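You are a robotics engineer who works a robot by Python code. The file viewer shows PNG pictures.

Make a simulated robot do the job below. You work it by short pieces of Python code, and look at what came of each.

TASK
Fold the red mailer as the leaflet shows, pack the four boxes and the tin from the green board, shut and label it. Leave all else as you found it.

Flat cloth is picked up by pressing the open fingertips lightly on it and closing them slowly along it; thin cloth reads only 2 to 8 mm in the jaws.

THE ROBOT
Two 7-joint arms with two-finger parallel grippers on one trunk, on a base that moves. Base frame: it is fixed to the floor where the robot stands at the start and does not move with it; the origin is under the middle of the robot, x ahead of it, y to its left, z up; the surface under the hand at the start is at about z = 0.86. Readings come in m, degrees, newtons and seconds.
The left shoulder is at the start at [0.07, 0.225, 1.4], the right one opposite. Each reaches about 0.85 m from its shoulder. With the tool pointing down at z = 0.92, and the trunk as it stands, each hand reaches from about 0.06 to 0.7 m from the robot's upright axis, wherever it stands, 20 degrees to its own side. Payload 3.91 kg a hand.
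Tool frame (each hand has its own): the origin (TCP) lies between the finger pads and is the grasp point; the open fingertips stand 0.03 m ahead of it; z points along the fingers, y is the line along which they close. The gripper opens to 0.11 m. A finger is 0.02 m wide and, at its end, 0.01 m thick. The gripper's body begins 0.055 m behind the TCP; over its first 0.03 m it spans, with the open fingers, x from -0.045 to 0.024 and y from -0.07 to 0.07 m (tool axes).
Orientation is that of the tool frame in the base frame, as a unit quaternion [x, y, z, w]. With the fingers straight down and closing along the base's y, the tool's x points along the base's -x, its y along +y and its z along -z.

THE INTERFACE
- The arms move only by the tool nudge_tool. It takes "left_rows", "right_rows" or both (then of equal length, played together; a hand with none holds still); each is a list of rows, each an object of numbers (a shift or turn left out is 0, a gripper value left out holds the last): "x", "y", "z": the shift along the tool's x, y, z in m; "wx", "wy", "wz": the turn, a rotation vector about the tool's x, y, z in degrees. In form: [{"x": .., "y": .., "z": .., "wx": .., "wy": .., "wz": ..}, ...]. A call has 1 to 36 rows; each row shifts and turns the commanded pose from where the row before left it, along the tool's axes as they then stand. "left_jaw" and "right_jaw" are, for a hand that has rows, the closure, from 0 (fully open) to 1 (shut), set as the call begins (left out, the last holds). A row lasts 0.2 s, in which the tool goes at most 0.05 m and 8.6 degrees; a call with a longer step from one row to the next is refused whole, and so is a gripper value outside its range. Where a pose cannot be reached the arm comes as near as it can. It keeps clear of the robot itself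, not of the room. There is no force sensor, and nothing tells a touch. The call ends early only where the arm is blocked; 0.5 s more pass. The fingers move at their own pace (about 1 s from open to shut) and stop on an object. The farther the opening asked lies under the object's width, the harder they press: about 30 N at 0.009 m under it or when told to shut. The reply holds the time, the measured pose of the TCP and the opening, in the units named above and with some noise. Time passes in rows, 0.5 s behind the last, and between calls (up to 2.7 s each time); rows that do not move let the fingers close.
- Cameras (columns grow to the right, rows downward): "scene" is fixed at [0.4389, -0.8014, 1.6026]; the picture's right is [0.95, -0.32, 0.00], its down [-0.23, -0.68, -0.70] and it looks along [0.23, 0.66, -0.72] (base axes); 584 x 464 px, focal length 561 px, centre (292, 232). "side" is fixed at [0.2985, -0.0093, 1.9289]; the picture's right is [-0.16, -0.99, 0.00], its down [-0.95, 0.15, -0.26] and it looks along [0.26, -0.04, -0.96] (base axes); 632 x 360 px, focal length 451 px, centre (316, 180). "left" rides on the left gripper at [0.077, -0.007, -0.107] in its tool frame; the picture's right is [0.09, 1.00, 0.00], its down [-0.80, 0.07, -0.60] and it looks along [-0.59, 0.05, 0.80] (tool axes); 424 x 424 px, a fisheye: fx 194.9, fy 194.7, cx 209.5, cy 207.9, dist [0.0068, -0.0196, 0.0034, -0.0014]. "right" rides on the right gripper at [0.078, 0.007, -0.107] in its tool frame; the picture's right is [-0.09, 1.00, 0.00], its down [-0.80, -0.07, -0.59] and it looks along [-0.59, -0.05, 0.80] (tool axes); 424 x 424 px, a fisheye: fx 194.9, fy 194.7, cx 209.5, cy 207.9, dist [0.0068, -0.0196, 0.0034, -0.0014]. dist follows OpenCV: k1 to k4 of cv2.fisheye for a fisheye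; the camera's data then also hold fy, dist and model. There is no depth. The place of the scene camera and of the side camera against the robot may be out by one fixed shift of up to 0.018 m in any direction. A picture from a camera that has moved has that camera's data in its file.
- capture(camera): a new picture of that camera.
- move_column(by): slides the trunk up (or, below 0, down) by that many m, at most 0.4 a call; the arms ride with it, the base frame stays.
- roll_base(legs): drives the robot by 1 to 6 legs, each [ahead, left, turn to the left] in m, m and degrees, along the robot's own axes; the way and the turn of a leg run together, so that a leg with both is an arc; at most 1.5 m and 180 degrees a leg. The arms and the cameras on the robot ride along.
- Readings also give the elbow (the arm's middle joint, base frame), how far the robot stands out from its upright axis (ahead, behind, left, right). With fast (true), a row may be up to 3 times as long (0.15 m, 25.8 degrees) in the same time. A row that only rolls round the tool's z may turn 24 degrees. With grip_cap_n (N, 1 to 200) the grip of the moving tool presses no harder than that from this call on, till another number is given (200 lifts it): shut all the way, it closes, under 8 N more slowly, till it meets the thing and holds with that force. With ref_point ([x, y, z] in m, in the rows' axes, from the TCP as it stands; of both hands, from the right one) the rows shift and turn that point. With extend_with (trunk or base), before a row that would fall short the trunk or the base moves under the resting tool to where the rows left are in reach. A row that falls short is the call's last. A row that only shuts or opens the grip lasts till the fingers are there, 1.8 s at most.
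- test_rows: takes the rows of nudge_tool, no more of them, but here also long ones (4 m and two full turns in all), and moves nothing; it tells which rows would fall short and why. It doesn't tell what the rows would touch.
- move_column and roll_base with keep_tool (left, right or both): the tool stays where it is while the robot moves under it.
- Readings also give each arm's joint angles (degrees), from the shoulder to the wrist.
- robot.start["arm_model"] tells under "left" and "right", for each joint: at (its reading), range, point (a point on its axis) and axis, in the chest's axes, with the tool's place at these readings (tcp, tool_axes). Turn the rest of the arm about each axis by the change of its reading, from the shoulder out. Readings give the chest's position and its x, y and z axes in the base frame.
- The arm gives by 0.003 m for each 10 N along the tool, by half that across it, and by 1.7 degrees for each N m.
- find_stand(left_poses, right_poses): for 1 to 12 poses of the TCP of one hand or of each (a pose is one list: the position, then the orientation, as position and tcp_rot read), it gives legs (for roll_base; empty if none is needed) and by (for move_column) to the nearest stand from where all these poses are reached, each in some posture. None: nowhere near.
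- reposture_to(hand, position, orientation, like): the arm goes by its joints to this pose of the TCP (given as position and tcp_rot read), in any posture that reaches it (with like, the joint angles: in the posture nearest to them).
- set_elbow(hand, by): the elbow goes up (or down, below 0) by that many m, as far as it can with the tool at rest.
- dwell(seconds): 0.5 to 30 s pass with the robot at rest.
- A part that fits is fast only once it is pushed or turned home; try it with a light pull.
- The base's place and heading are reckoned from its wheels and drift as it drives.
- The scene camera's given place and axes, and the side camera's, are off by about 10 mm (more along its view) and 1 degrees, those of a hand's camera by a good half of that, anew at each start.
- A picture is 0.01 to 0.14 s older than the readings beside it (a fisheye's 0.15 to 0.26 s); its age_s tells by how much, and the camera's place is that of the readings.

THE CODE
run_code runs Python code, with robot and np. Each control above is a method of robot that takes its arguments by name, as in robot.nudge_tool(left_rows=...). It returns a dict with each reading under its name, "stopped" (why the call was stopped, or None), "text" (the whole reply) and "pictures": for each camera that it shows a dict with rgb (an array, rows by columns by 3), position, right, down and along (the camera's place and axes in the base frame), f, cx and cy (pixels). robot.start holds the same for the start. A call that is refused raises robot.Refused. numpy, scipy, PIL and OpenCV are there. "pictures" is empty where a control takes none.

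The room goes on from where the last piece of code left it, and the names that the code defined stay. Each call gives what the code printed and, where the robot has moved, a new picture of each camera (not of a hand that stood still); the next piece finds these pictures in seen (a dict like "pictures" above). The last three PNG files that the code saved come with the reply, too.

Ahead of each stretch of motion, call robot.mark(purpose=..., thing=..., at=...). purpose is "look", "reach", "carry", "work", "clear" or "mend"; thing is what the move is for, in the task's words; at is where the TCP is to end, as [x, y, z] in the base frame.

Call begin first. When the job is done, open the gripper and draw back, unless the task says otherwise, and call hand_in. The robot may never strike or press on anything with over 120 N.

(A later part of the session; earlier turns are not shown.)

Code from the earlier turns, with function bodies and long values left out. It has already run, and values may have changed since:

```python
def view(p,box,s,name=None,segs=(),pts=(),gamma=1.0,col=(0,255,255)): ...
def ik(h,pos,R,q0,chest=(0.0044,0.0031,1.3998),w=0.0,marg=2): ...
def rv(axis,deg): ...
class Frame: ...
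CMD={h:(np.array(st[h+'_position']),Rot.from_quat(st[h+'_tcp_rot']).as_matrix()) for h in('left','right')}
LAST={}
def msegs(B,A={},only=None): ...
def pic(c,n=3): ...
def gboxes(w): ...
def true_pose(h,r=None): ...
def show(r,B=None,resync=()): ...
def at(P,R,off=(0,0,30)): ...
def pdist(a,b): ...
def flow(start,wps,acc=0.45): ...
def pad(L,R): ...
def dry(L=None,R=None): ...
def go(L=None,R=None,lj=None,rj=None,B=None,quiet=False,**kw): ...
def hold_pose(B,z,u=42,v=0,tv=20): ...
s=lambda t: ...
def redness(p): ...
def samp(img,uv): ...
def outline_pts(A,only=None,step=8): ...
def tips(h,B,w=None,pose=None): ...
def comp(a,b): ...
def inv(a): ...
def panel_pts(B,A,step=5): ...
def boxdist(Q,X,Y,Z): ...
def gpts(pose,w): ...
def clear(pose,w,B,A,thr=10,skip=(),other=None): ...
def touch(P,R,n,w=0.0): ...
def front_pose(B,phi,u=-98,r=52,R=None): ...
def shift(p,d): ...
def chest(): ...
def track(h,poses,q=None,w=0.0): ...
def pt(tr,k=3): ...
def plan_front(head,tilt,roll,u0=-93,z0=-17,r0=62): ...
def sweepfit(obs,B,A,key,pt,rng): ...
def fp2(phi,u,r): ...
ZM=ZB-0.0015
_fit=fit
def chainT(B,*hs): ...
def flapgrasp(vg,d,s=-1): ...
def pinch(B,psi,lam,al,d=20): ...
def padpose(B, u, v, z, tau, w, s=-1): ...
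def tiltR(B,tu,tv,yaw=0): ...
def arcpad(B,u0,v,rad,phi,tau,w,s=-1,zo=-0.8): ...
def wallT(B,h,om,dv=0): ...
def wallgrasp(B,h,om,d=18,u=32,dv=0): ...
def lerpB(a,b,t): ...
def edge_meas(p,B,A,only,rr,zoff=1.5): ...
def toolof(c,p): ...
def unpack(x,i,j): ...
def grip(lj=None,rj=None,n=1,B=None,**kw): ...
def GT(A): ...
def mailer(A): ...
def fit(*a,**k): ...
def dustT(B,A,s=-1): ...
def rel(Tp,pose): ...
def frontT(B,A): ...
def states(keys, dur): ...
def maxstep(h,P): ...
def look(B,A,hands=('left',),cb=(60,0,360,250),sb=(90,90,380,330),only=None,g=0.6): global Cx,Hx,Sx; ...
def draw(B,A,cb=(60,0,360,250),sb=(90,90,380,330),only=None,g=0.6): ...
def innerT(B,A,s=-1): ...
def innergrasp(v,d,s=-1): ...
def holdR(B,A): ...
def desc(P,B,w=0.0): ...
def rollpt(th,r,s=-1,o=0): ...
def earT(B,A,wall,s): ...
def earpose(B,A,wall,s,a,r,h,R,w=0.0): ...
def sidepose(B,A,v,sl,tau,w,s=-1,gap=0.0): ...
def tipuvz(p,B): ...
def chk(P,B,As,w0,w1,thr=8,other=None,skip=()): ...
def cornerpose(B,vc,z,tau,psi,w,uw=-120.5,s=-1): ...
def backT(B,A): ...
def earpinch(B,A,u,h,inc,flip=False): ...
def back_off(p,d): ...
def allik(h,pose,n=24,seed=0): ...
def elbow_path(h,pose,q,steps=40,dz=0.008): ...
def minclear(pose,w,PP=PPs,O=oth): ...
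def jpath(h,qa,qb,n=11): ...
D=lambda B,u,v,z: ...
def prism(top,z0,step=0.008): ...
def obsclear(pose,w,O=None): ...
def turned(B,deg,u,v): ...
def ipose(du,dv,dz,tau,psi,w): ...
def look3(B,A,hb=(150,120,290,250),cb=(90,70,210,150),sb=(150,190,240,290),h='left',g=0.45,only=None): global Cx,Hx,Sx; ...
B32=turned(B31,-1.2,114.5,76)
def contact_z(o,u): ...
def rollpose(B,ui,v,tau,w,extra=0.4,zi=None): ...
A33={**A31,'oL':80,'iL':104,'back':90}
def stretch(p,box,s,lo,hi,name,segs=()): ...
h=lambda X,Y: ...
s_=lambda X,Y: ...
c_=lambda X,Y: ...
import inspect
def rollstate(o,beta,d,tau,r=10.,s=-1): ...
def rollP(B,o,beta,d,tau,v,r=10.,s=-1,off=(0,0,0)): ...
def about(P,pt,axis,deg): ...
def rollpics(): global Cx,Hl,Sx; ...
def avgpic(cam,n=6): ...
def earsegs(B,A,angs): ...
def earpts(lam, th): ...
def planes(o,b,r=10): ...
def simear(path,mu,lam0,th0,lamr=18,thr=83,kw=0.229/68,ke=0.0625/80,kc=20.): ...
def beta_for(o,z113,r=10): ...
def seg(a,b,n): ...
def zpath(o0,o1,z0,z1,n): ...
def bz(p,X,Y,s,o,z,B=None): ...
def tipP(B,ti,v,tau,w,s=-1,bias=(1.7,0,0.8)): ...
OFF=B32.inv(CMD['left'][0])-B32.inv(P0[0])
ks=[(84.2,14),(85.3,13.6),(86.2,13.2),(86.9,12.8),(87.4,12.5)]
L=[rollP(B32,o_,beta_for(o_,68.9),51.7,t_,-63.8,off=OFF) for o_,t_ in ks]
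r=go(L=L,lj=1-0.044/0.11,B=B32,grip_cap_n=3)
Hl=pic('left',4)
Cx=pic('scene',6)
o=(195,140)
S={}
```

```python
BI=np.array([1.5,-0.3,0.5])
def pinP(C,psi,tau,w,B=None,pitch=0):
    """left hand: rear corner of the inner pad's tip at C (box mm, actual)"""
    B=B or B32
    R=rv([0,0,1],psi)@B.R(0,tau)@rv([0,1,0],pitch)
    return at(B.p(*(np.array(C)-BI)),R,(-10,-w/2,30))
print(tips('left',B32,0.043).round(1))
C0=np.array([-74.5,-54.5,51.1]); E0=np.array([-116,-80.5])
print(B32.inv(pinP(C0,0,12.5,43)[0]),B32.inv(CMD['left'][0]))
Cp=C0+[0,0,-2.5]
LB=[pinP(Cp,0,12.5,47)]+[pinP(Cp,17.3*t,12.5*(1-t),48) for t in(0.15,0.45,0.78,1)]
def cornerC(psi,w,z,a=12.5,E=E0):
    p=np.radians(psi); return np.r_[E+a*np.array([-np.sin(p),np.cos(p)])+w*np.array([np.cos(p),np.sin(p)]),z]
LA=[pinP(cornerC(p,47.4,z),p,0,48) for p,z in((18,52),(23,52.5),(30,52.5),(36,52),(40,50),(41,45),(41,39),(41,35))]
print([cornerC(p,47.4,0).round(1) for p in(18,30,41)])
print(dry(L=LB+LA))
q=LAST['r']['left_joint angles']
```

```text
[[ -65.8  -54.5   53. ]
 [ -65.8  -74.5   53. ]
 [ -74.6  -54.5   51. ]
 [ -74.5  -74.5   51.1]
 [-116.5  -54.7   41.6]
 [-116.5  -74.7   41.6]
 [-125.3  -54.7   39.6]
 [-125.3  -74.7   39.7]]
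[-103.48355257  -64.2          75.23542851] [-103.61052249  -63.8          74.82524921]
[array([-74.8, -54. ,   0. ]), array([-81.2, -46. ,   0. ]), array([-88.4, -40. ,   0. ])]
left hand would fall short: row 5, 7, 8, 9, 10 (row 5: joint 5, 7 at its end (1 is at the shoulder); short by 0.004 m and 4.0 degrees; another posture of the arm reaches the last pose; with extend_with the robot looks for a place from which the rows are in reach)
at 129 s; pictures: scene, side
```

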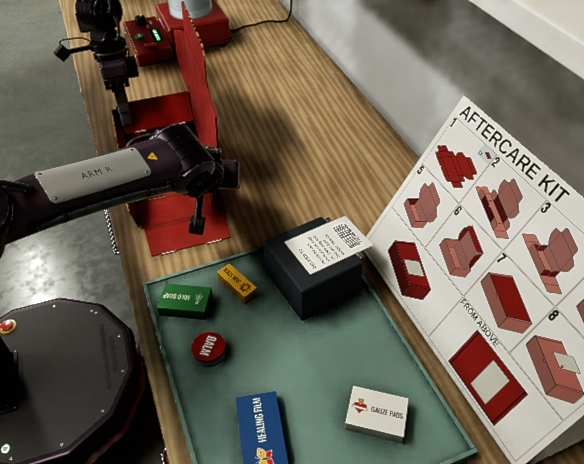

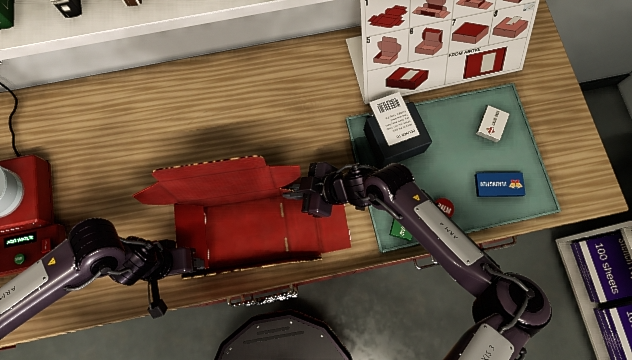

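```python
q0=np.array(LAST['r']['left_joint angles'])
for psi in(0,17,30,41):
    for tau in(0,6,12):
        for pitch in(-20,-10,0,10,20):
            P=pinP(cornerC(psi,47.4,45),psi,tau,48,pitch=pitch)
            q=q0.copy()
            for _ in range(3): q,e,er=ik('left',P[0],P[1],q,chest(),w=0,marg=0.5)
            if e<1 and er<0.5: print(psi,tau,pitch,q.round().astype(int).tolist())
```

```text
0 0 -20 [60, 38, -89, 121, -81, -48, 166]
0 0 -10 [65, 36, -88, 116, -83, -34, 165]
0 0 0 [70, 34, -91, 109, -83, -19, 162]
0 0 10 [75, 30, -95, 100, -83, -5, 158]
0 0 20 [80, 25, -101, 90, -83, 9, 153]
0 6 -20 [63, 45, -93, 124, -66, -45, 156]
0 6 -10 [60, 43, -84, 118, -76, -33, 156]
0 6 0 [62, 40, -82, 110, -82, -21, 155]
0 6 10 [68, 36, -86, 101, -83, -8, 152]
0 6 20 [74, 30, -94, 91, -83, 7, 147]
0 12 -20 [53, 53, -86, 125, -56, -43, 143]
0 12 -10 [57, 49, -82, 119, -67, -30, 148]
0 12 0 [59, 45, -80, 112, -75, -18, 148]
0 12 10 [62, 40, -80, 102, -81, -8, 145]
0 12 20 [68, 34, -87, 92, -83, 5, 142]
17 0 10 [72, 33, -91, 100, -83, -7, 171]
17 0 20 [75, 31, -94, 91, -83, 6, 165]
17 6 0 [61, 40, -81, 110, -82, -23, 171]
17 6 10 [63, 38, -80, 102, -83, -11, 165]
17 6 20 [68, 36, -85, 93, -83, 3, 160]
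17 12 -20 [53, 46, -84, 123, -67, -51, 169]
17 12 -10 [50, 46, -74, 119, -74, -38, 166]
17 12 0 [51, 44, -71, 112, -78, -25, 163]
17 12 10 [59, 43, -77, 105, -78, -10, 160]
17 12 20 [60, 39, -77, 95, -83, 0, 154]
30 6 20 [61, 39, -77, 95, -83, -2, 170]
30 12 10 [51, 44, -68, 107, -80, -16, 170]
30 12 20 [58, 44, -74, 99, -78, -2, 165]
41 0 -20 [-3, 10, -27, 116, -44, -106, 109]
41 6 -20 [-5, 12, -25, 119, -50, -99, 116]
41 12 -20 [-5, 16, -24, 120, -61, -91, 130]
41 12 20 [43, 43, -56, 101, -83, -11, 171]
at 129 s; pictures: none, as the robot has not moved
```

```python
names=[k for k in globals() if not k.startswith('_')]
i=names.index('B28'); 
for k in names[i-25:]:
    v=globals()[k]
    if isinstance(v,dict) and 'front' in v: print(k,{a:round(float(b),1) for a,b in v.items()})
    elif isinstance(v,Frame): print(k,v.o.round(4),round(v.ang,1))
    elif isinstance(v,tuple) and len(v)==2 and getattr(v[1],'shape',None)==(3,3):
        print(k,'pose',B32.inv(v[0]).round(1),'y',(B32.M.T@v[1][:,1]).round(2),'z',(B32.M.T@v[1][:,2]).round(2))
    elif isinstance(v,(int,float)): print(k,v)
    else: print(k,type(v).__name__,end='; ')
import linecache
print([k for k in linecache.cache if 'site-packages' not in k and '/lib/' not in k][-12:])
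```

```text
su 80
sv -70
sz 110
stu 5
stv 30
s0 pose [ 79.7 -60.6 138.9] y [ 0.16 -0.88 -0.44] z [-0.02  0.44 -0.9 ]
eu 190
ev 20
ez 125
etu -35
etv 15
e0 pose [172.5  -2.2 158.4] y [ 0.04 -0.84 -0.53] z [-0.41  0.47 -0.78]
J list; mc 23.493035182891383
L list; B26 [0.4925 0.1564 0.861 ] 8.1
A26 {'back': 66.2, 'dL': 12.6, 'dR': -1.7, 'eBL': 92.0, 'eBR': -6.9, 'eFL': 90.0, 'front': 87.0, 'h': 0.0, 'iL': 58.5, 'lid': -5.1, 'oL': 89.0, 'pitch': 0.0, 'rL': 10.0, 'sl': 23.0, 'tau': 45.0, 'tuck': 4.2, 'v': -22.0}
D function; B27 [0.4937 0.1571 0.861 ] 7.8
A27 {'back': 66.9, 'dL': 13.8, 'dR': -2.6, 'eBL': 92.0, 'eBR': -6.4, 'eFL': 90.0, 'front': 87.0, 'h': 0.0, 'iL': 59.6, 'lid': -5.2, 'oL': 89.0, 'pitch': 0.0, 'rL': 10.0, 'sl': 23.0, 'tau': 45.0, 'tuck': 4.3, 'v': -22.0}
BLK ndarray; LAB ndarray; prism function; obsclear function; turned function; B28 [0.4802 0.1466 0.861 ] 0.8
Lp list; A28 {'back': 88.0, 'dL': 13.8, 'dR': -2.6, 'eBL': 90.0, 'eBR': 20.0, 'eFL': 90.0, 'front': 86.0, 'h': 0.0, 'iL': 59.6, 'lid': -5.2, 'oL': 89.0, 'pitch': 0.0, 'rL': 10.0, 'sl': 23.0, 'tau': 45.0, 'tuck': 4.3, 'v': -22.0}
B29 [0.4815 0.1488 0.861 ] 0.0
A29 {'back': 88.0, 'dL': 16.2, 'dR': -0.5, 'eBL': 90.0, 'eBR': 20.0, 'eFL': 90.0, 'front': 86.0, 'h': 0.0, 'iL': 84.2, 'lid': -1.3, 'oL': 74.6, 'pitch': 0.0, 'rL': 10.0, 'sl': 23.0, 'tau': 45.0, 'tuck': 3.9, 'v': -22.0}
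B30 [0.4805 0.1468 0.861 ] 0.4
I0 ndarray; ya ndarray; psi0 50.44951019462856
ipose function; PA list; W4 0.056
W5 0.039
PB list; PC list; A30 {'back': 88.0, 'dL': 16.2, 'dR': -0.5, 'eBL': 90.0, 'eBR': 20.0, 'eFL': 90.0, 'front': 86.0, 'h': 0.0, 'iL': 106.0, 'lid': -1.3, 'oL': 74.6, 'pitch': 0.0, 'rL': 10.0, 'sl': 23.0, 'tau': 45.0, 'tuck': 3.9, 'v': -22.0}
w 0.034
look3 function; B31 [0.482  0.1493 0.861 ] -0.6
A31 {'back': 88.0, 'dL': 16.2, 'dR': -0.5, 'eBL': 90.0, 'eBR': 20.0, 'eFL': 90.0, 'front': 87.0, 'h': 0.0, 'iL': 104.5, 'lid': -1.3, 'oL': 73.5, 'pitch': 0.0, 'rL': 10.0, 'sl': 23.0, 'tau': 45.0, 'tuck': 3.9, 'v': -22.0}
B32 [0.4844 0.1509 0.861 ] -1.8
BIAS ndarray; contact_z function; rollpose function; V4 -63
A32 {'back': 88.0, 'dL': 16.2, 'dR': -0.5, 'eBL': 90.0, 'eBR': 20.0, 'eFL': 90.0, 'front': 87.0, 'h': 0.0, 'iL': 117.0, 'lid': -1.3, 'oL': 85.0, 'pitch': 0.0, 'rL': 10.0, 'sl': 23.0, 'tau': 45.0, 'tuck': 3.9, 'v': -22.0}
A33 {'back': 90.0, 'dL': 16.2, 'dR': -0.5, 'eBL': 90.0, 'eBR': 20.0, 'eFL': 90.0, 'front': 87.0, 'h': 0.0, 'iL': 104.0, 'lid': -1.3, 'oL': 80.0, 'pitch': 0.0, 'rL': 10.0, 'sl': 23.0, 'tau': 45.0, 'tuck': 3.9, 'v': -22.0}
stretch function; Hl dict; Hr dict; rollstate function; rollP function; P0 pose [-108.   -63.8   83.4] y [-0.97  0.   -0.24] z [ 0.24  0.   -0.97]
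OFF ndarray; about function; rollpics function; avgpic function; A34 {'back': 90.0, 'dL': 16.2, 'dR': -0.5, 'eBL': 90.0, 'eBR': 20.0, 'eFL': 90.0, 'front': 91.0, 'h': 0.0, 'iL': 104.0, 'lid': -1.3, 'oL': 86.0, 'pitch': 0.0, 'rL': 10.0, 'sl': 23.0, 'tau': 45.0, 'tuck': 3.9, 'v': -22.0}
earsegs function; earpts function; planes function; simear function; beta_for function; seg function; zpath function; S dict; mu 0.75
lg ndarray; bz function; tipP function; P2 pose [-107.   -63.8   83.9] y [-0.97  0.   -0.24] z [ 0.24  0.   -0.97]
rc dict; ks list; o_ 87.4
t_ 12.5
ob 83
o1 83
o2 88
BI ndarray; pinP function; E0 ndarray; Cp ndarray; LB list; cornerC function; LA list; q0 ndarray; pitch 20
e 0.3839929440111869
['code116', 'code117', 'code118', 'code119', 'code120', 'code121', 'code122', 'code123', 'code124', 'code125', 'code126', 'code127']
at 129 s; pictures: none, as the robot has not moved
```

```python
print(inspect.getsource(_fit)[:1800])
Sx=pic('side',3);Cx=pic('scene',3)
B35=Frame(*B32.p(3.5,-1,0)[:2],-1.4,ZM); A35={**A33,'back':88,'front':79.5,'oL':89,'rL':7,'iL':115,'eBR':20}
view(Sx,(130,140,370,290),5.5,'a.png',msegs(B35,A35),gamma=0.6); view(Cx,(90,0,270,270),4.5,'b.png',msegs(B35,A35),gamma=0.6)
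```

```text
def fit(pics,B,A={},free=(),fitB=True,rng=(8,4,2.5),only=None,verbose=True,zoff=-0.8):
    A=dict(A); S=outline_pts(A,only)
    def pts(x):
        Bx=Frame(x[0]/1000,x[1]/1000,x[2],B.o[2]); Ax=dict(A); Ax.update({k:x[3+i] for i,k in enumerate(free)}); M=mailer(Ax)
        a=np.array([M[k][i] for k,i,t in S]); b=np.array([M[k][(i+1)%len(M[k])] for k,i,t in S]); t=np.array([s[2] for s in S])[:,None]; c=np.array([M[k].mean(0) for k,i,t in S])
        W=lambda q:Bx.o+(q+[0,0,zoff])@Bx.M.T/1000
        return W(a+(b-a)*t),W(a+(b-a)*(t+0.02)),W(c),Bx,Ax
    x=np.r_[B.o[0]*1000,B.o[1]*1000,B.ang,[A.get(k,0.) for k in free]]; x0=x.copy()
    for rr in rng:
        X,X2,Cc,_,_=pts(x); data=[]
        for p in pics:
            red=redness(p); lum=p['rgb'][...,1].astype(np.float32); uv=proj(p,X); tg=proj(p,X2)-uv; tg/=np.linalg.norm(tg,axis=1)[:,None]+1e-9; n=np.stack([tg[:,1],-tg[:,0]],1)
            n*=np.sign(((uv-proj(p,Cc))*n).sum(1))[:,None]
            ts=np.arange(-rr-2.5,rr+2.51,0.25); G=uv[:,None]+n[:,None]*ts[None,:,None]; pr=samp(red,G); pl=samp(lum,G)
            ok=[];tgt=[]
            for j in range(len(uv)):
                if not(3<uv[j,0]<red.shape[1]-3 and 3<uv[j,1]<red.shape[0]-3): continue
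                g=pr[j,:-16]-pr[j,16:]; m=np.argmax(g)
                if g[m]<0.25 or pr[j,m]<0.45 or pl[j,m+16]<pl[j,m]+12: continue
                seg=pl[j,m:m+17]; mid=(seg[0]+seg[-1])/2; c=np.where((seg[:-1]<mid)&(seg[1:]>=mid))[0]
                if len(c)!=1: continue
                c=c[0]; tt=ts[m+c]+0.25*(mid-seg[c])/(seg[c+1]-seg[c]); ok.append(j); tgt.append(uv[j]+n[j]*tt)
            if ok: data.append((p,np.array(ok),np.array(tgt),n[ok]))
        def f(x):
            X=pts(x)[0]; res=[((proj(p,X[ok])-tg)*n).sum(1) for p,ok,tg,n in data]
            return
at 129 s; pictures: a.png, b.png
```

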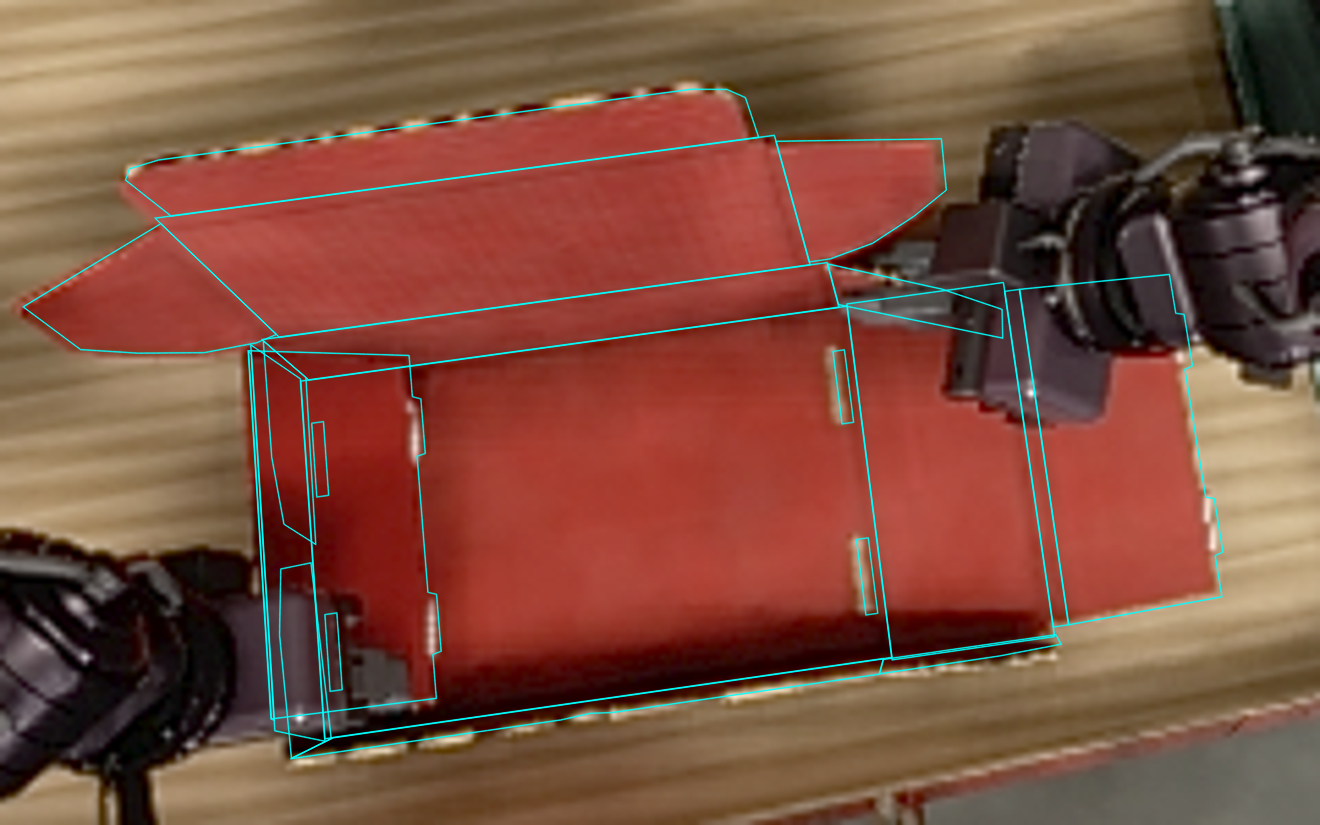

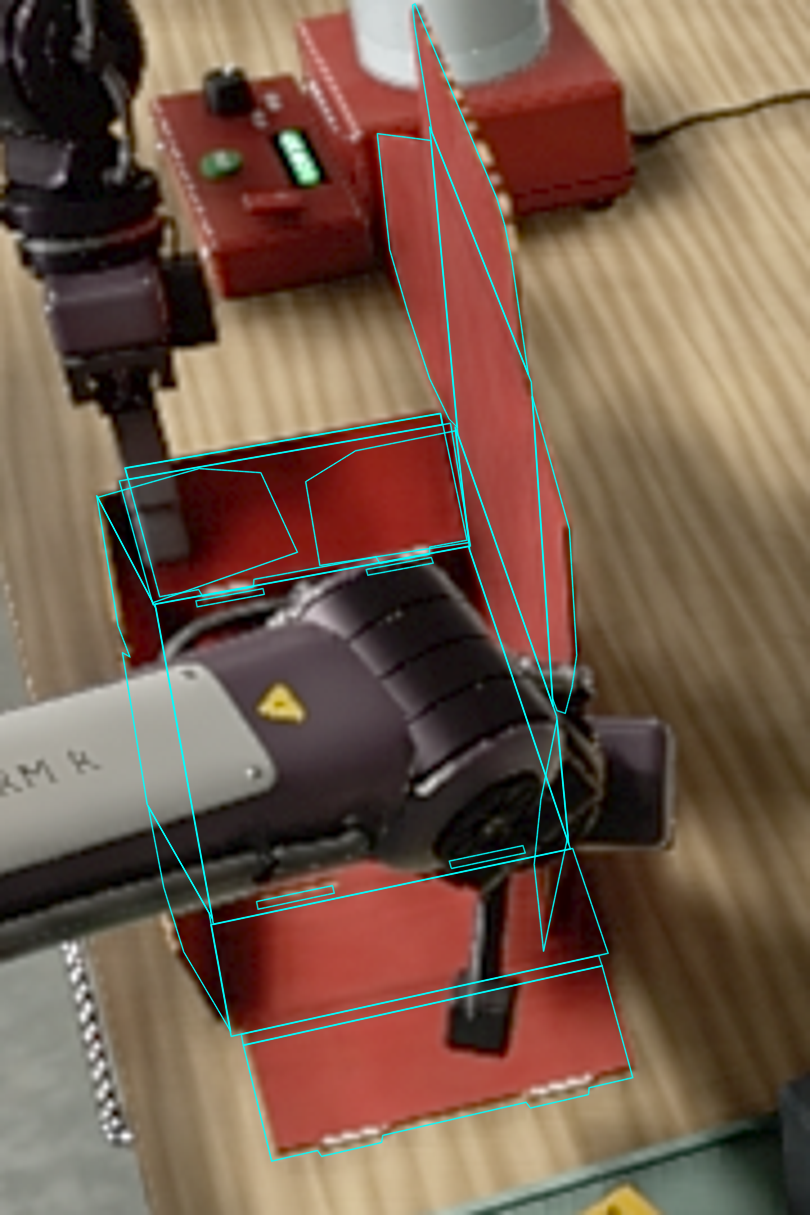

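```python
B36=Frame(*B32.p(1.5,-1.8,0)[:2],-1.3,ZM); A36={**A35,'back':81,'eBR':10,'eFR':-3}
W6=0.068
def RT(tilt,yaw=0,tv=0,B=None):
    B=B or B36
    return tiltR(B,-tilt,tv,90+yaw)
print((B36.M.T@RT(45)).round(2), (B36.M.T@CMD['right'][1]).round(2))
def earpose2(B,A,wall,a,r,h,R,w):
    key='e'+wall+'R'; Ax={**A,key:a}; o,M=earT(B,Ax,wall,1); sg=-1 if wall=='F' else 1
    Q=o+M@np.array([(114.5+r),sg*(76+h),0])/1000; nh=-M[:,2].copy(); nh[2]=0; nh/=np.linalg.norm(nh)
    pts=panel_pts(B,Ax,2.5)[key]; fy=-sg*(w*500+4.5)
    for d in np.arange(50,0,-0.5):
        P=at(Q+nh*d/1000,R,(0,fy,30)); q=(pts-P[0])@R*1000
        if min(boxdist(q,X,Y,Z).min() for n,X,Y,Z in gboxes(w) if n in('tip','fing') and Y[0]*fy>0)<=1.6: break
    return P,Ax
```

```text
[[ 0.71  0.   -0.71]
 [ 0.   -1.   -0.  ]
 [-0.71  0.   -0.71]] [[ 0.64 -0.31 -0.71]
 [-0.23 -0.95  0.2 ]
 [-0.73  0.03 -0.68]]
at 129 s; pictures: none, as the robot has not moved
```

```python
wb=[]
for a,r_,h_,t,yw in [(12,50,28,47,-12),(30,49,26,42,-8),(50,49,25,37,-4),(72,49,24,32,0),(95,50,22,28,0),(118,51,22,26,0),(140,52,22,26,0)]:
    P_,Ax=earpose2(B36,A36,'B',a,r_,h_,RT(t,yw),W6); wb.append(P_)
    print(a,tips('right',B36,W6,P_)[[2,3,4,5]].round(0).tolist(),clear(P_,W6,B36,Ax,14,other=(CMD['left'],0.044)),obsclear(P_,W6))
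print(tips('right',B36,0.003,CMD['right']).round(0).tolist())
pt(track('right',flow(CMD['right'],[(w,0.09,0.006) for w in wb])),3)
```

```text
12 [[157.0, 74.0, 37.0], [171.0, 69.0, 23.0], [148.0, 7.0, 47.0], [161.0, 3.0, 33.0]] {'tip/eBR': 1.2, 'fing/eBR': 2.3} (55, 'wrist2')
30 [[153.0, 60.0, 37.0], [168.0, 57.0, 23.0], [146.0, -7.0, 43.0], [161.0, -10.0, 30.0]] {'tip/eBR': 1.3, 'fing/eBR': 6.7} (75, 'wrist2')
50 [[145.0, 45.0, 37.0], [161.0, 44.0, 25.0], [141.0, -23.0, 40.0], [157.0, -24.0, 28.0]] {'tip/eBR': 1.5, 'fing/eBR': 8.9} (88, 'cam')
72 [[131.0, 32.0, 36.0], [148.0, 32.0, 26.0], [131.0, -36.0, 36.0], [148.0, -36.0, 26.0]] {'tip/eBR': 2.1, 'fing/eBR': 11.5} (103, 'cam')
95 [[112.0, 25.0, 34.0], [129.0, 25.0, 25.0], [112.0, -43.0, 34.0], [129.0, -43.0, 25.0]] {'tip/eBR': 1.6, 'fing/eBR': 11.8} (125, 'cam')
118 [[91.0, 26.0, 33.0], [109.0, 26.0, 24.0], [91.0, -42.0, 33.0], [109.0, -42.0, 24.0]] {'tip/eBR': 2.2, 'fing/eBR': 9.4} (141, 'cam')
140 [[72.0, 35.0, 31.0], [89.0, 35.0, 23.0], [72.0, -33.0, 31.0], [89.0, -33.0, 23.0]] {'tip/eBR': 1.0, 'fing/eBR': 6.5} (148, 'cam')
[[124.0, 87.0, 41.0], [137.0, 82.0, 26.0], [121.0, 79.0, 41.0], [134.0, 74.0, 27.0], [120.0, 76.0, 42.0], [133.0, 71.0, 27.0], [118.0, 67.0, 42.0], [130.0, 63.0, 27.0]]
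   [43, 53, -64, 86, -47, 14, 39] 0.0 0.0
   [47, 54, -66, 82, -57, 22, 33] 0.0 0.0
   [48, 56, -68, 90, -58, 13, 33] 0.0 0.0
   [50, 55, -70, 97, -60, 3, 34] 0.0 0.0
   [53, 46, -72, 98, -64, -7, 42] 0.0 0.0
   [53, 44, -73, 96, -64, -8, 42] 0.0 0.0
at 129 s; pictures: none, as the robot has not moved
```

```python
A37={**A36,'eBR':72}
wf=[]
for a,r_,h_,t,yw in [(0,49,27,28,0),(25,48,26,28,0),(48,48,25,28,0),(70,48,24,27,0),(95,49,22,26,0),(118,51,22,26,0),(140,52,22,26,0)]:
    P_,Ax=earpose2(B36,A37,'F',a,r_,h_,RT(t,yw),W6); wf.append(P_)
    print(a,tips('right',B36,W6,P_)[[2,3,4,5]].round(0).tolist(),clear(P_,W6,B36,Ax,14,other=(CMD['left'],0.044)),obsclear(P_,W6))
def tipR(u,v,z,t=27,yw=0,B=None): return at((B or B36).p(u,v,z),RT(t,yw,B=B))
m1=tipR(104,-6,36); m2=tipR(140,-20,80); m3=tipR(166,-70,84,28); m4=tipR(166,-68,32,28)
PRa=flow(CMD['right'],[(w,0.09,0.006) for w in wb[:-1]]+[(wb[-1],0.08,0)])
PRb=flow(wb[-1],[(m1,0.12,0.015),(m2,0.16,0.025),(m3,0.16,0.015),(m4,0.12)])
for p in PRb: print(tips('right',B36,W6,p)[[2,3,4,5]].round(0).tolist(),clear(p,W6,B36,A37,10))
pt(track('right',PRa+PRb+wf),4)
print(len(PRa),len(PRb)); print(dry(R=PRa+PRb))
```

```text
0 [[155.0, -20.0, 31.0], [172.0, -20.0, 22.0], [155.0, -88.0, 31.0], [172.0, -88.0, 22.0]] {'tip/eFR': 3.0, 'fing/eFR': 1.9} (147, 'cam')
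25 [[153.0, 3.0, 34.0], [171.0, 3.0, 25.0], [153.0, -65.0, 34.0], [171.0, -65.0, 25.0]] {'tip/eFR': 1.5, 'fing/eFR': 2.5} (125, 'cam')
48 [[146.0, 19.0, 36.0], [164.0, 19.0, 26.0], [146.0, -49.0, 36.0], [164.0, -49.0, 26.0]] {'tip/eFR': 2.0, 'fing/eFR': 6.6, 'tip/eBR': 12.1} (113, 'cam')
70 [[133.0, 33.0, 36.0], [151.0, 33.0, 27.0], [133.0, -35.0, 36.0], [151.0, -35.0, 27.0]] {'tip/eFR': 2.3, 'fing/eFR': 9.6, 'tip/eBR': 3.7, 'fing/eBR': 11.3} (109, 'cam')
95 [[112.0, 41.0, 35.0], [130.0, 41.0, 26.0], [112.0, -27.0, 35.0], [130.0, -27.0, 26.0]] {'tip/eFR': 1.6, 'fing/eFR': 11.1, 'tip/eBR': -4.4, 'fing/eBR': -2.0} (117, 'cam')
118 [[90.0, 41.0, 34.0], [108.0, 41.0, 25.0], [90.0, -27.0, 34.0], [108.0, -27.0, 25.0]] {'tip/eFR': 1.9, 'fing/eFR': 9.5, 'tip/eBR': 7.1, 'fing/eBR': -3.5} (131, 'cam')
140 [[72.0, 33.0, 32.0], [90.0, 33.0, 23.0], [72.0, -35.0, 32.0], [90.0, -35.0, 23.0]] {'tip/eFR': 1.3, 'fing/eFR': 7.7, 'fing/eBR': 13.2} (149, 'cam')
[[84.0, 31.0, 36.0], [102.0, 31.0, 27.0], [84.0, -37.0, 36.0], [102.0, -37.0, 27.0]] {'fing/eBR': 3.9}
[[103.0, 25.0, 51.0], [121.0, 25.0, 42.0], [103.0, -43.0, 51.0], [121.0, -43.0, 42.0]] {'tip/eBR': 2.2, 'fing/eBR': -2.5}
[[121.0, 17.0, 72.0], [139.0, 17.0, 63.0], [121.0, -51.0, 72.0], [139.0, -51.0, 63.0]] {'tip/eBR': 0.1}
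[[138.0, -0.0, 85.0], [156.0, -0.0, 76.0], [138.0, -68.0, 85.0], [156.0, -68.0, 76.0]] {}
[[152.0, -25.0, 88.0], [169.0, -25.0, 78.0], [152.0, -93.0, 88.0], [169.0, -93.0, 78.0]] {}
[[157.0, -35.0, 71.0], [175.0, -35.0, 61.0], [157.0, -103.0, 71.0], [175.0, -103.0, 61.0]] {}
[[157.0, -34.0, 49.0], [175.0, -34.0, 40.0], [157.0, -102.0, 49.0], [175.0, -102.0, 40.0]] {}
[[157.0, -34.0, 37.0], [175.0, -34.0, 27.0], [157.0, -102.0, 37.0], [175.0, -102.0, 27.0]] {}
   [43, 53, -64, 86, -47, 14, 39] 0.0 0.0
   [47, 54, -67, 85, -57, 19, 33] 0.0 0.0
   [49, 56, -69, 95, -59, 6, 34] 0.0 0.0
   [53, 46, -72, 98, -64, -7, 42] 0.0 0.0
   [54, 55, -69, 106, -67, -2, 43] 0.0 0.0
   [47, 67, -70, 114, -59, -2, 39] 0.0 0.0
   [50, 57, -71, 101, -62, 0, 36] 0.0 0.0
   [53, 44, -73, 97, -64, -8, 43] 0.0 0.0
   [53, 44, -73, 97, -64, -8, 43] 0.0 0.0
14 8
every row is in reach
at 129 s; pictures: scene, side
```

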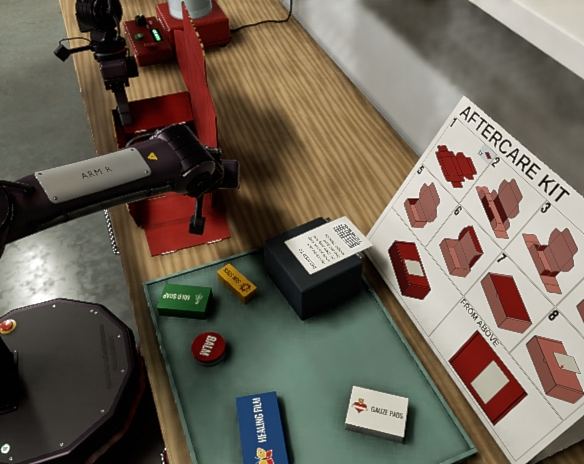

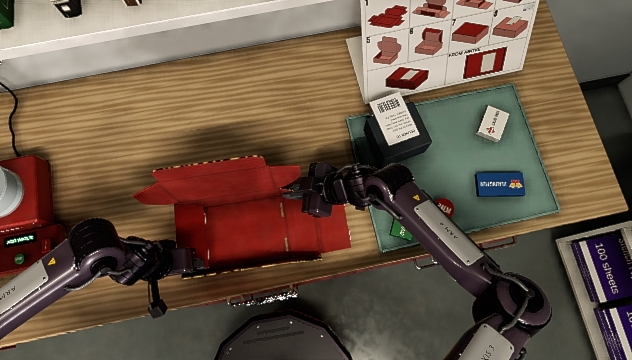

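```python
Lhold=CMD['left']; Lp=shift(Lhold,[0,0,-2.5])
print(B32.inv(Lp[0])-B32.inv(Lhold[0]))
c=CMD['right']; c1=shift(c,[0,0,0.3]); 
robot.mark(purpose='work',thing='back right ear of the red mailer',at=wb[-1][0].round(4).tolist())
Rr=[c,c1]+PRa
r=go(L=[Lp]*len(Rr),R=Rr,lj=1-0.039/0.11,rj=1-W6/0.11,B=B36,grip_cap_n=8)
Smid=pic('side'); Cmid=pic('scene')
robot.mark(purpose='reach',thing='front right ear of the red mailer',at=m4[0].round(4).tolist())
r=go(R=PRb,B=B36)
Sx=pic('side',2);Cx=pic('scene',2)
view(Smid,(130,140,370,290),5,'a.png',msegs(B36,{**A36,'eBR':140}),gamma=0.6)
view(Sx,(130,140,370,290),5,'b.png',msegs(B36,A37),gamma=0.6); view(Cx,(90,0,270,270),4.5,'c.png',msegs(B36,A37),gamma=0.6)
```

```text
[ 0.   0.  -2.5]
left pos [0.424  0.2549 0.935 ] ('box', [-104.1, -61.0, 74.0]) err [1.6 0.1 1.7] rot [-0.1 -0.1  0.2] w 0.0399 q [61.5, 44.6, -81.1, 110.4, -74.4, -16.4, 148.0]
right pos [0.4815 0.055  0.9147] ('box', [94.5, 1.0, 53.7]) err [ 0.8 -0.  -0.2] rot [-0.1 -0.   0. ] w 0.0679 q [53.4, 44.6, -72.7, 97.2, -63.9, -7.7, 42.4]
t 133.1 chest [0.0367, 0.1511, 1.3205] base [0.0292, 0.1535, -0.1]
left pos [0.4237 0.2544 0.9351] ('box', [-103.6, -61.3, 74.1]) err [ 2.1 -0.2  1.8] rot [-0.2 -0.   0.1] w 0.0398 q [61.5, 44.5, -81.1, 110.2, -74.5, -16.3, 147.9]
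right pos [ 0.4089 -0.0301  0.9191] ('box', [181.1, -69.6, 58.1]) err [ 1.1 -1.6 -0.4] rot [-0.1 -0.3 -0.1] w 0.068 q [44.3, 66.3, -69.3, 112.8, -57.7, -2.4, 37.1]
t 135.2 chest [0.0362, 0.1498, 1.3195] base [0.0292, 0.1534, -0.1]
at 135 s; pictures: scene, right, left, side, a.png, b.png, c.png
```

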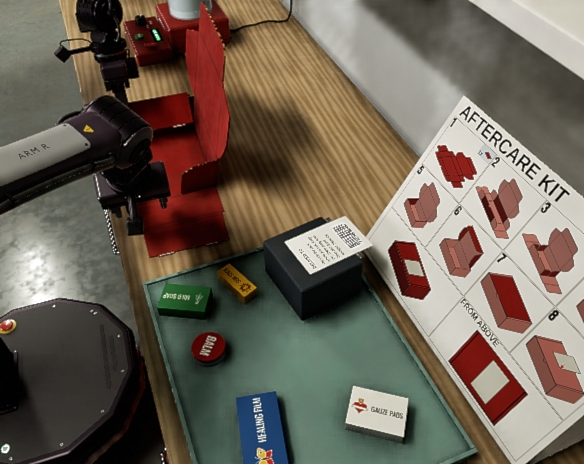

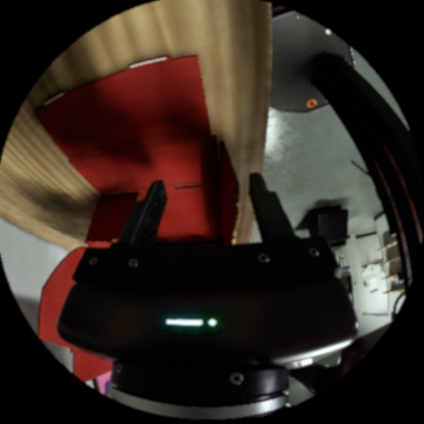

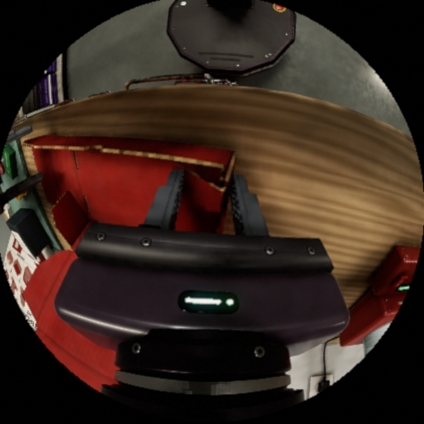

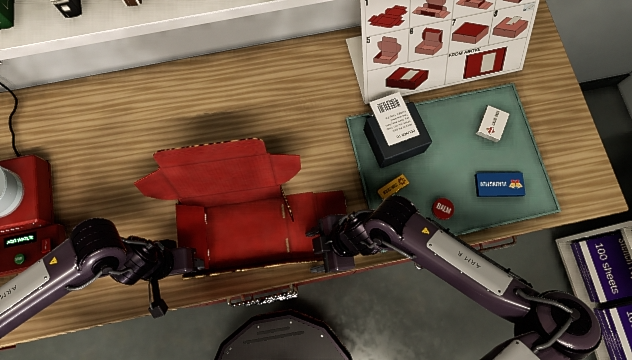

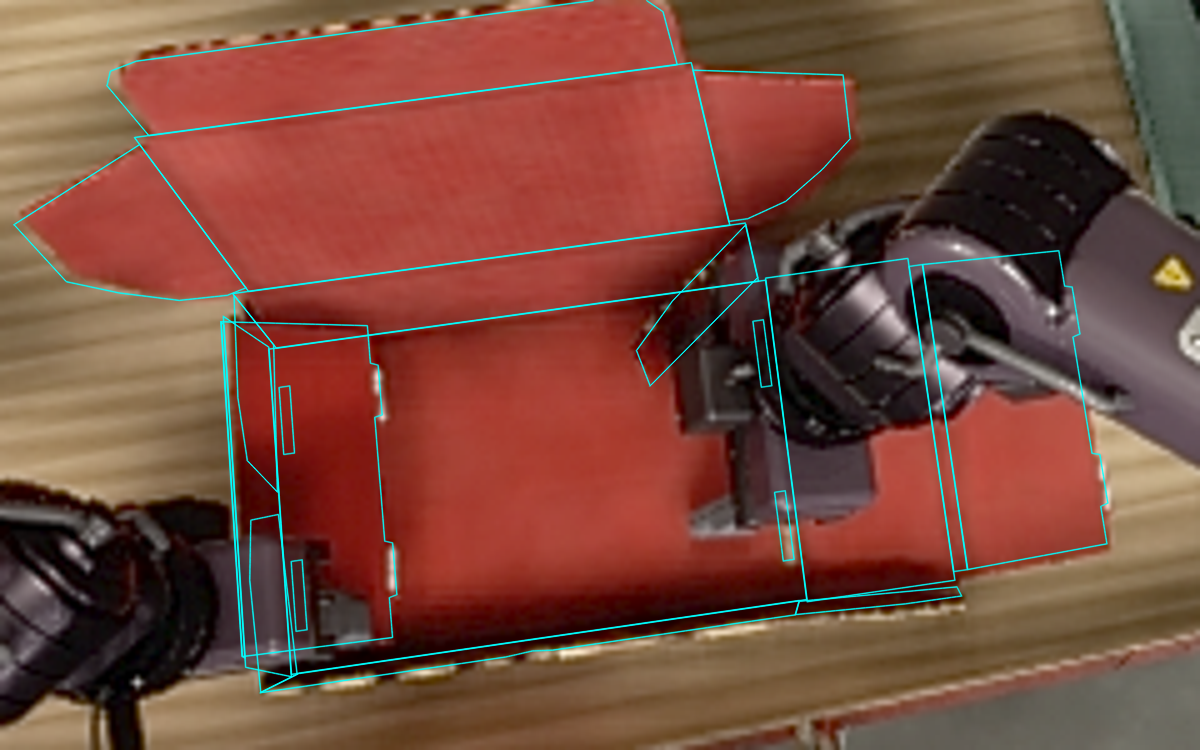

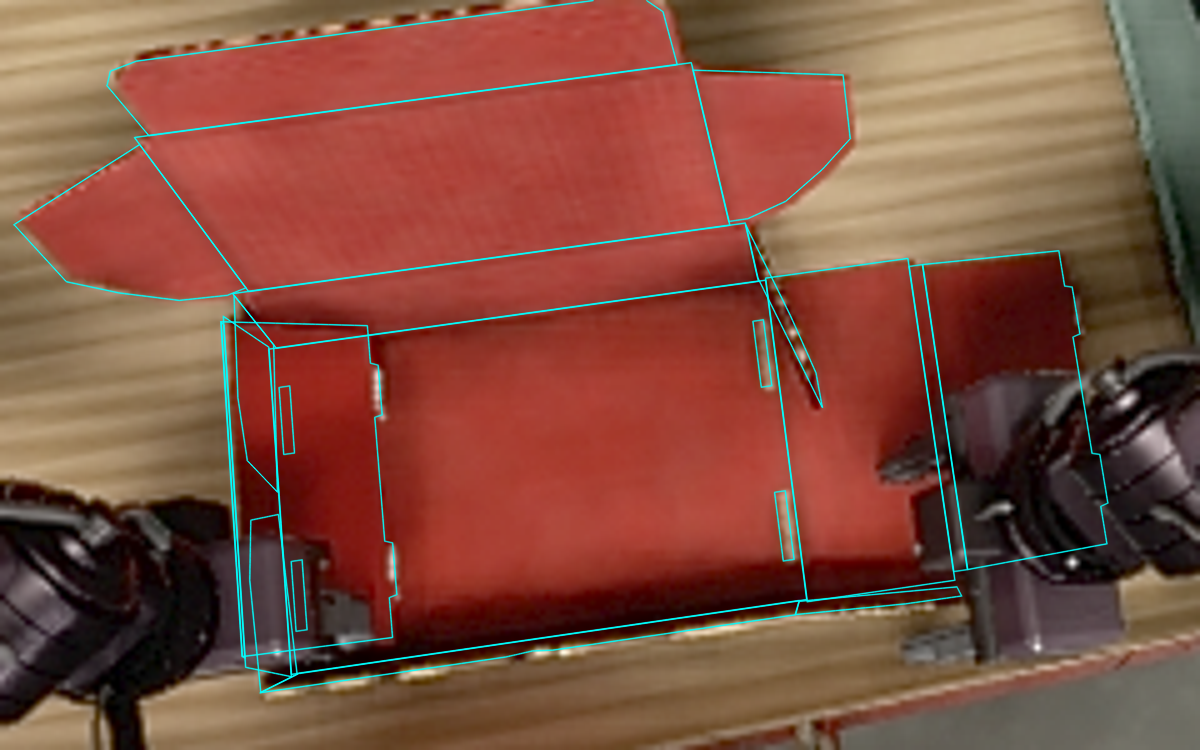

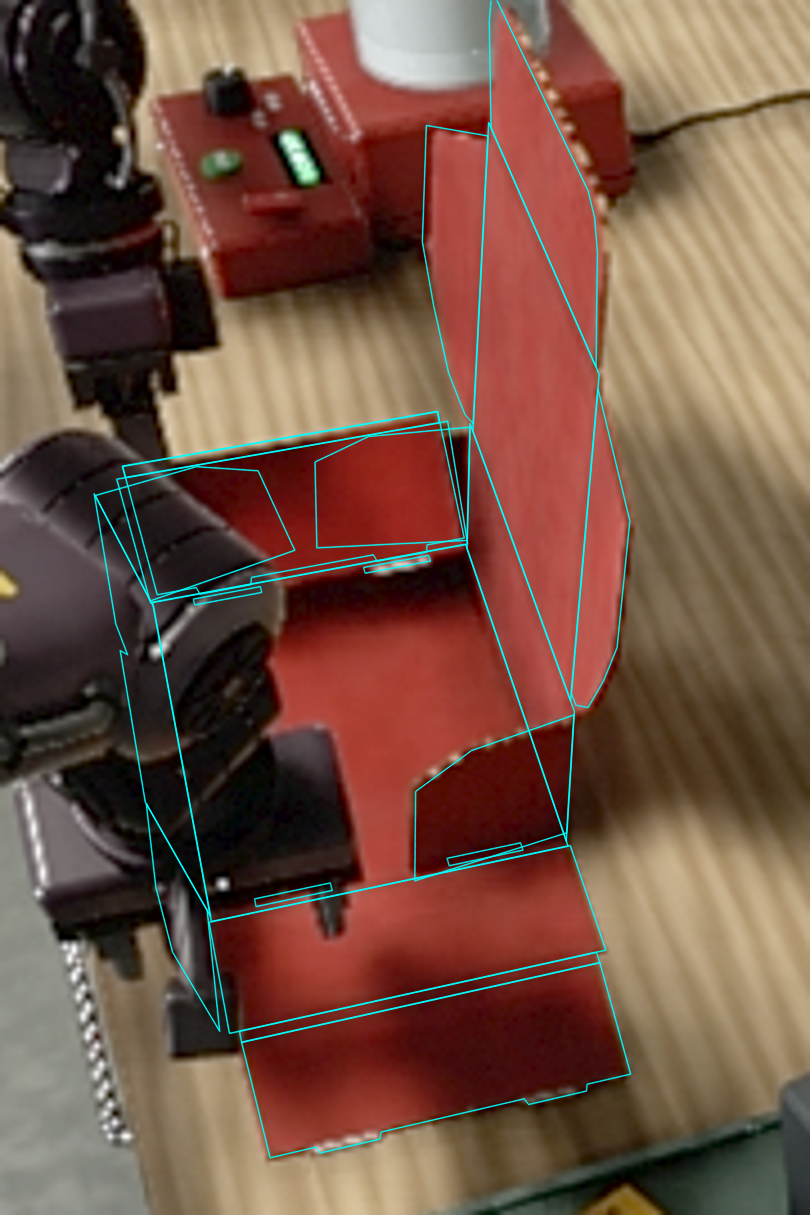

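```python
W7=0.084
PRc=flow(CMD['right'],[(w,0.09,0.006) for w in wf[:-1]]+[(wf[-1],0.08,0)])
hov=tipR(127,0,79,11)
PRd=flow(wf[-1],[(tipR(112,-1,34,24),0.12,0.012),(tipR(139,0,62,16),0.12,0.012),(tipR(137,0,83,12),0.1,0.008),(hov,0.06)])
A38={**A37,'eFR':72}
for p in PRd: print(tips('right',B36,W7,p)[[2,3,4,5]].round(0).tolist(),clear(p,W7,B36,A38,10,other=(CMD['left'],0.04)))
pt(track('right',PRc+PRd+[tipR(127,0,64,11)]),5); print(dry(R=PRc+PRd))
```

```text
[[86.0, 41.0, 35.0], [104.0, 41.0, 26.0], [86.0, -43.0, 35.0], [104.0, -43.0, 26.0]] {'fing/eFR': 0.9, 'fing/eBR': 1.4}
[[107.0, 41.0, 42.0], [125.0, 41.0, 35.0], [107.0, -43.0, 42.0], [125.0, -43.0, 35.0]] {'tip/eFR': -2.7, 'fing/eFR': -5.2, 'tip/eBR': -3.2, 'fing/eBR': -5.2}
[[120.0, 42.0, 55.0], [139.0, 42.0, 48.0], [120.0, -42.0, 55.0], [139.0, -42.0, 48.0]] {'tip/eFR': -2.7, 'fing/eFR': 4.5, 'tip/eBR': -2.8, 'fing/eBR': 4.4}
[[128.0, 42.0, 69.0], [147.0, 42.0, 63.0], [128.0, -42.0, 69.0], [147.0, -42.0, 63.0]] {'tip/eFR': -0.6, 'tip/eBR': 0.6}
[[126.0, 42.0, 83.0], [146.0, 42.0, 79.0], [126.0, -42.0, 83.0], [146.0, -42.0, 79.0]] {}
[[117.0, 42.0, 81.0], [137.0, 42.0, 77.0], [117.0, -42.0, 81.0], [137.0, -42.0, 77.0]] {'tip/eFR': 8.2, 'tip/eBR': 8.2}
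   [45, 63, -70, 109, -58, -2, 37] 0.0 0.0
   [53, 49, -71, 96, -65, -4, 38] 0.0 0.0
   [54, 48, -71, 99, -68, -8, 43] 0.0 0.0
   [62, 42, -74, 100, -81, -14, 53] 0.0 0.0
   [62, 42, -74, 100, -81, -14, 53] 0.0 0.0
every row is in reach
at 135 s; pictures: scene, side
```

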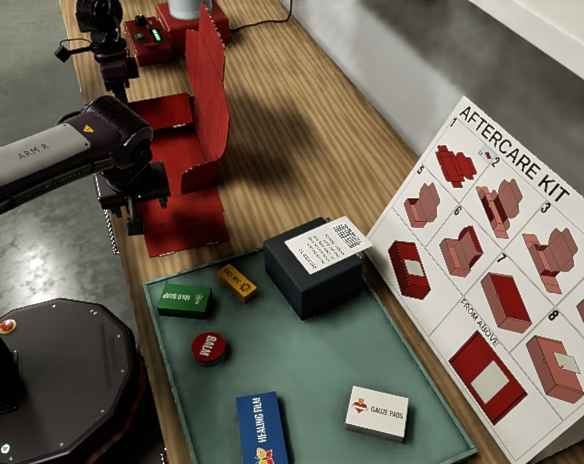

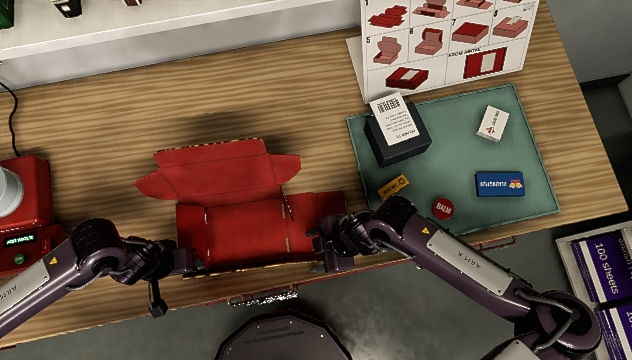

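```python
hov=tipR(127,0,79,14)
PRd=flow(wf[-1],[(tipR(114,-1,34,24),0.12,0.012),(tipR(141,0,62,18),0.12,0.012),(tipR(138,0,83,14),0.1,0.008),(hov,0.06)])
robot.mark(purpose='work',thing='front right ear of the red mailer',at=wf[-1][0].round(4).tolist())
r=go(R=PRc,B=B36)
Smid=pic('side')
robot.mark(purpose='reach',thing='right ears of the red mailer',at=hov[0].round(4).tolist())
r=go(R=PRd,rj=1-W7/0.11,B=B36,grip_cap_n=12)
Sx=pic('side',2);Cx=pic('scene',2);Hr=pic('right',2)
view(Smid,(130,140,370,290),4,'a.png',msegs(B36,{**A36,'eBR':140,'eFR':140}),gamma=0.6)
view(Sx,(130,140,370,290),5,'b.png',msegs(B36,A38),gamma=0.6); view(Hr,(100,100,320,260),5.5,'c.png',msegs(B36,A38,['eFR','eBR','base']),gamma=0.5)
```

```text
left pos [0.4243 0.2555 0.9344] ('box', [-104.7, -60.7, 73.4]) err [0.9 0.4 1.1] rot [-0.1  0.1  0.4] w 0.0406 q [61.6, 44.6, -81.0, 110.4, -74.6, -16.5, 148.2]
right pos [0.4799 0.0563 0.9163] ('box', [93.1, -0.6, 55.3]) err [-0.8  0.8  0.7] rot [-0.1  0.1  0.2] w 0.068 q [53.2, 44.9, -72.3, 97.6, -64.2, -7.8, 42.4]
t 137.4 chest [0.0351, 0.1511, 1.3194] base [0.0293, 0.1535, -0.1]
left pos [0.4238 0.2547 0.9336] ('box', [-103.9, -61.2, 72.6]) err [ 1.7 -0.1  0.2] rot [-0.1 -0.   0.3] w 0.0404 q [61.6, 44.5, -81.1, 110.4, -74.6, -16.4, 148.1]
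right pos [0.4811 0.0154 0.9684] ('box', [134.0, 1.6, 107.4]) err [-0.3  1.6 -0.7] rot [ 0.1  0.2 -0.2] w 0.0841 q [68.5, 46.8, -80.3, 103.6, -75.3, -7.8, 54.1]
t 138.9 chest [0.0352, 0.1509, 1.3196] base [0.0292, 0.1534, -0.1]
at 139 s; pictures: scene, right, side, a.png, b.png, c.png
```

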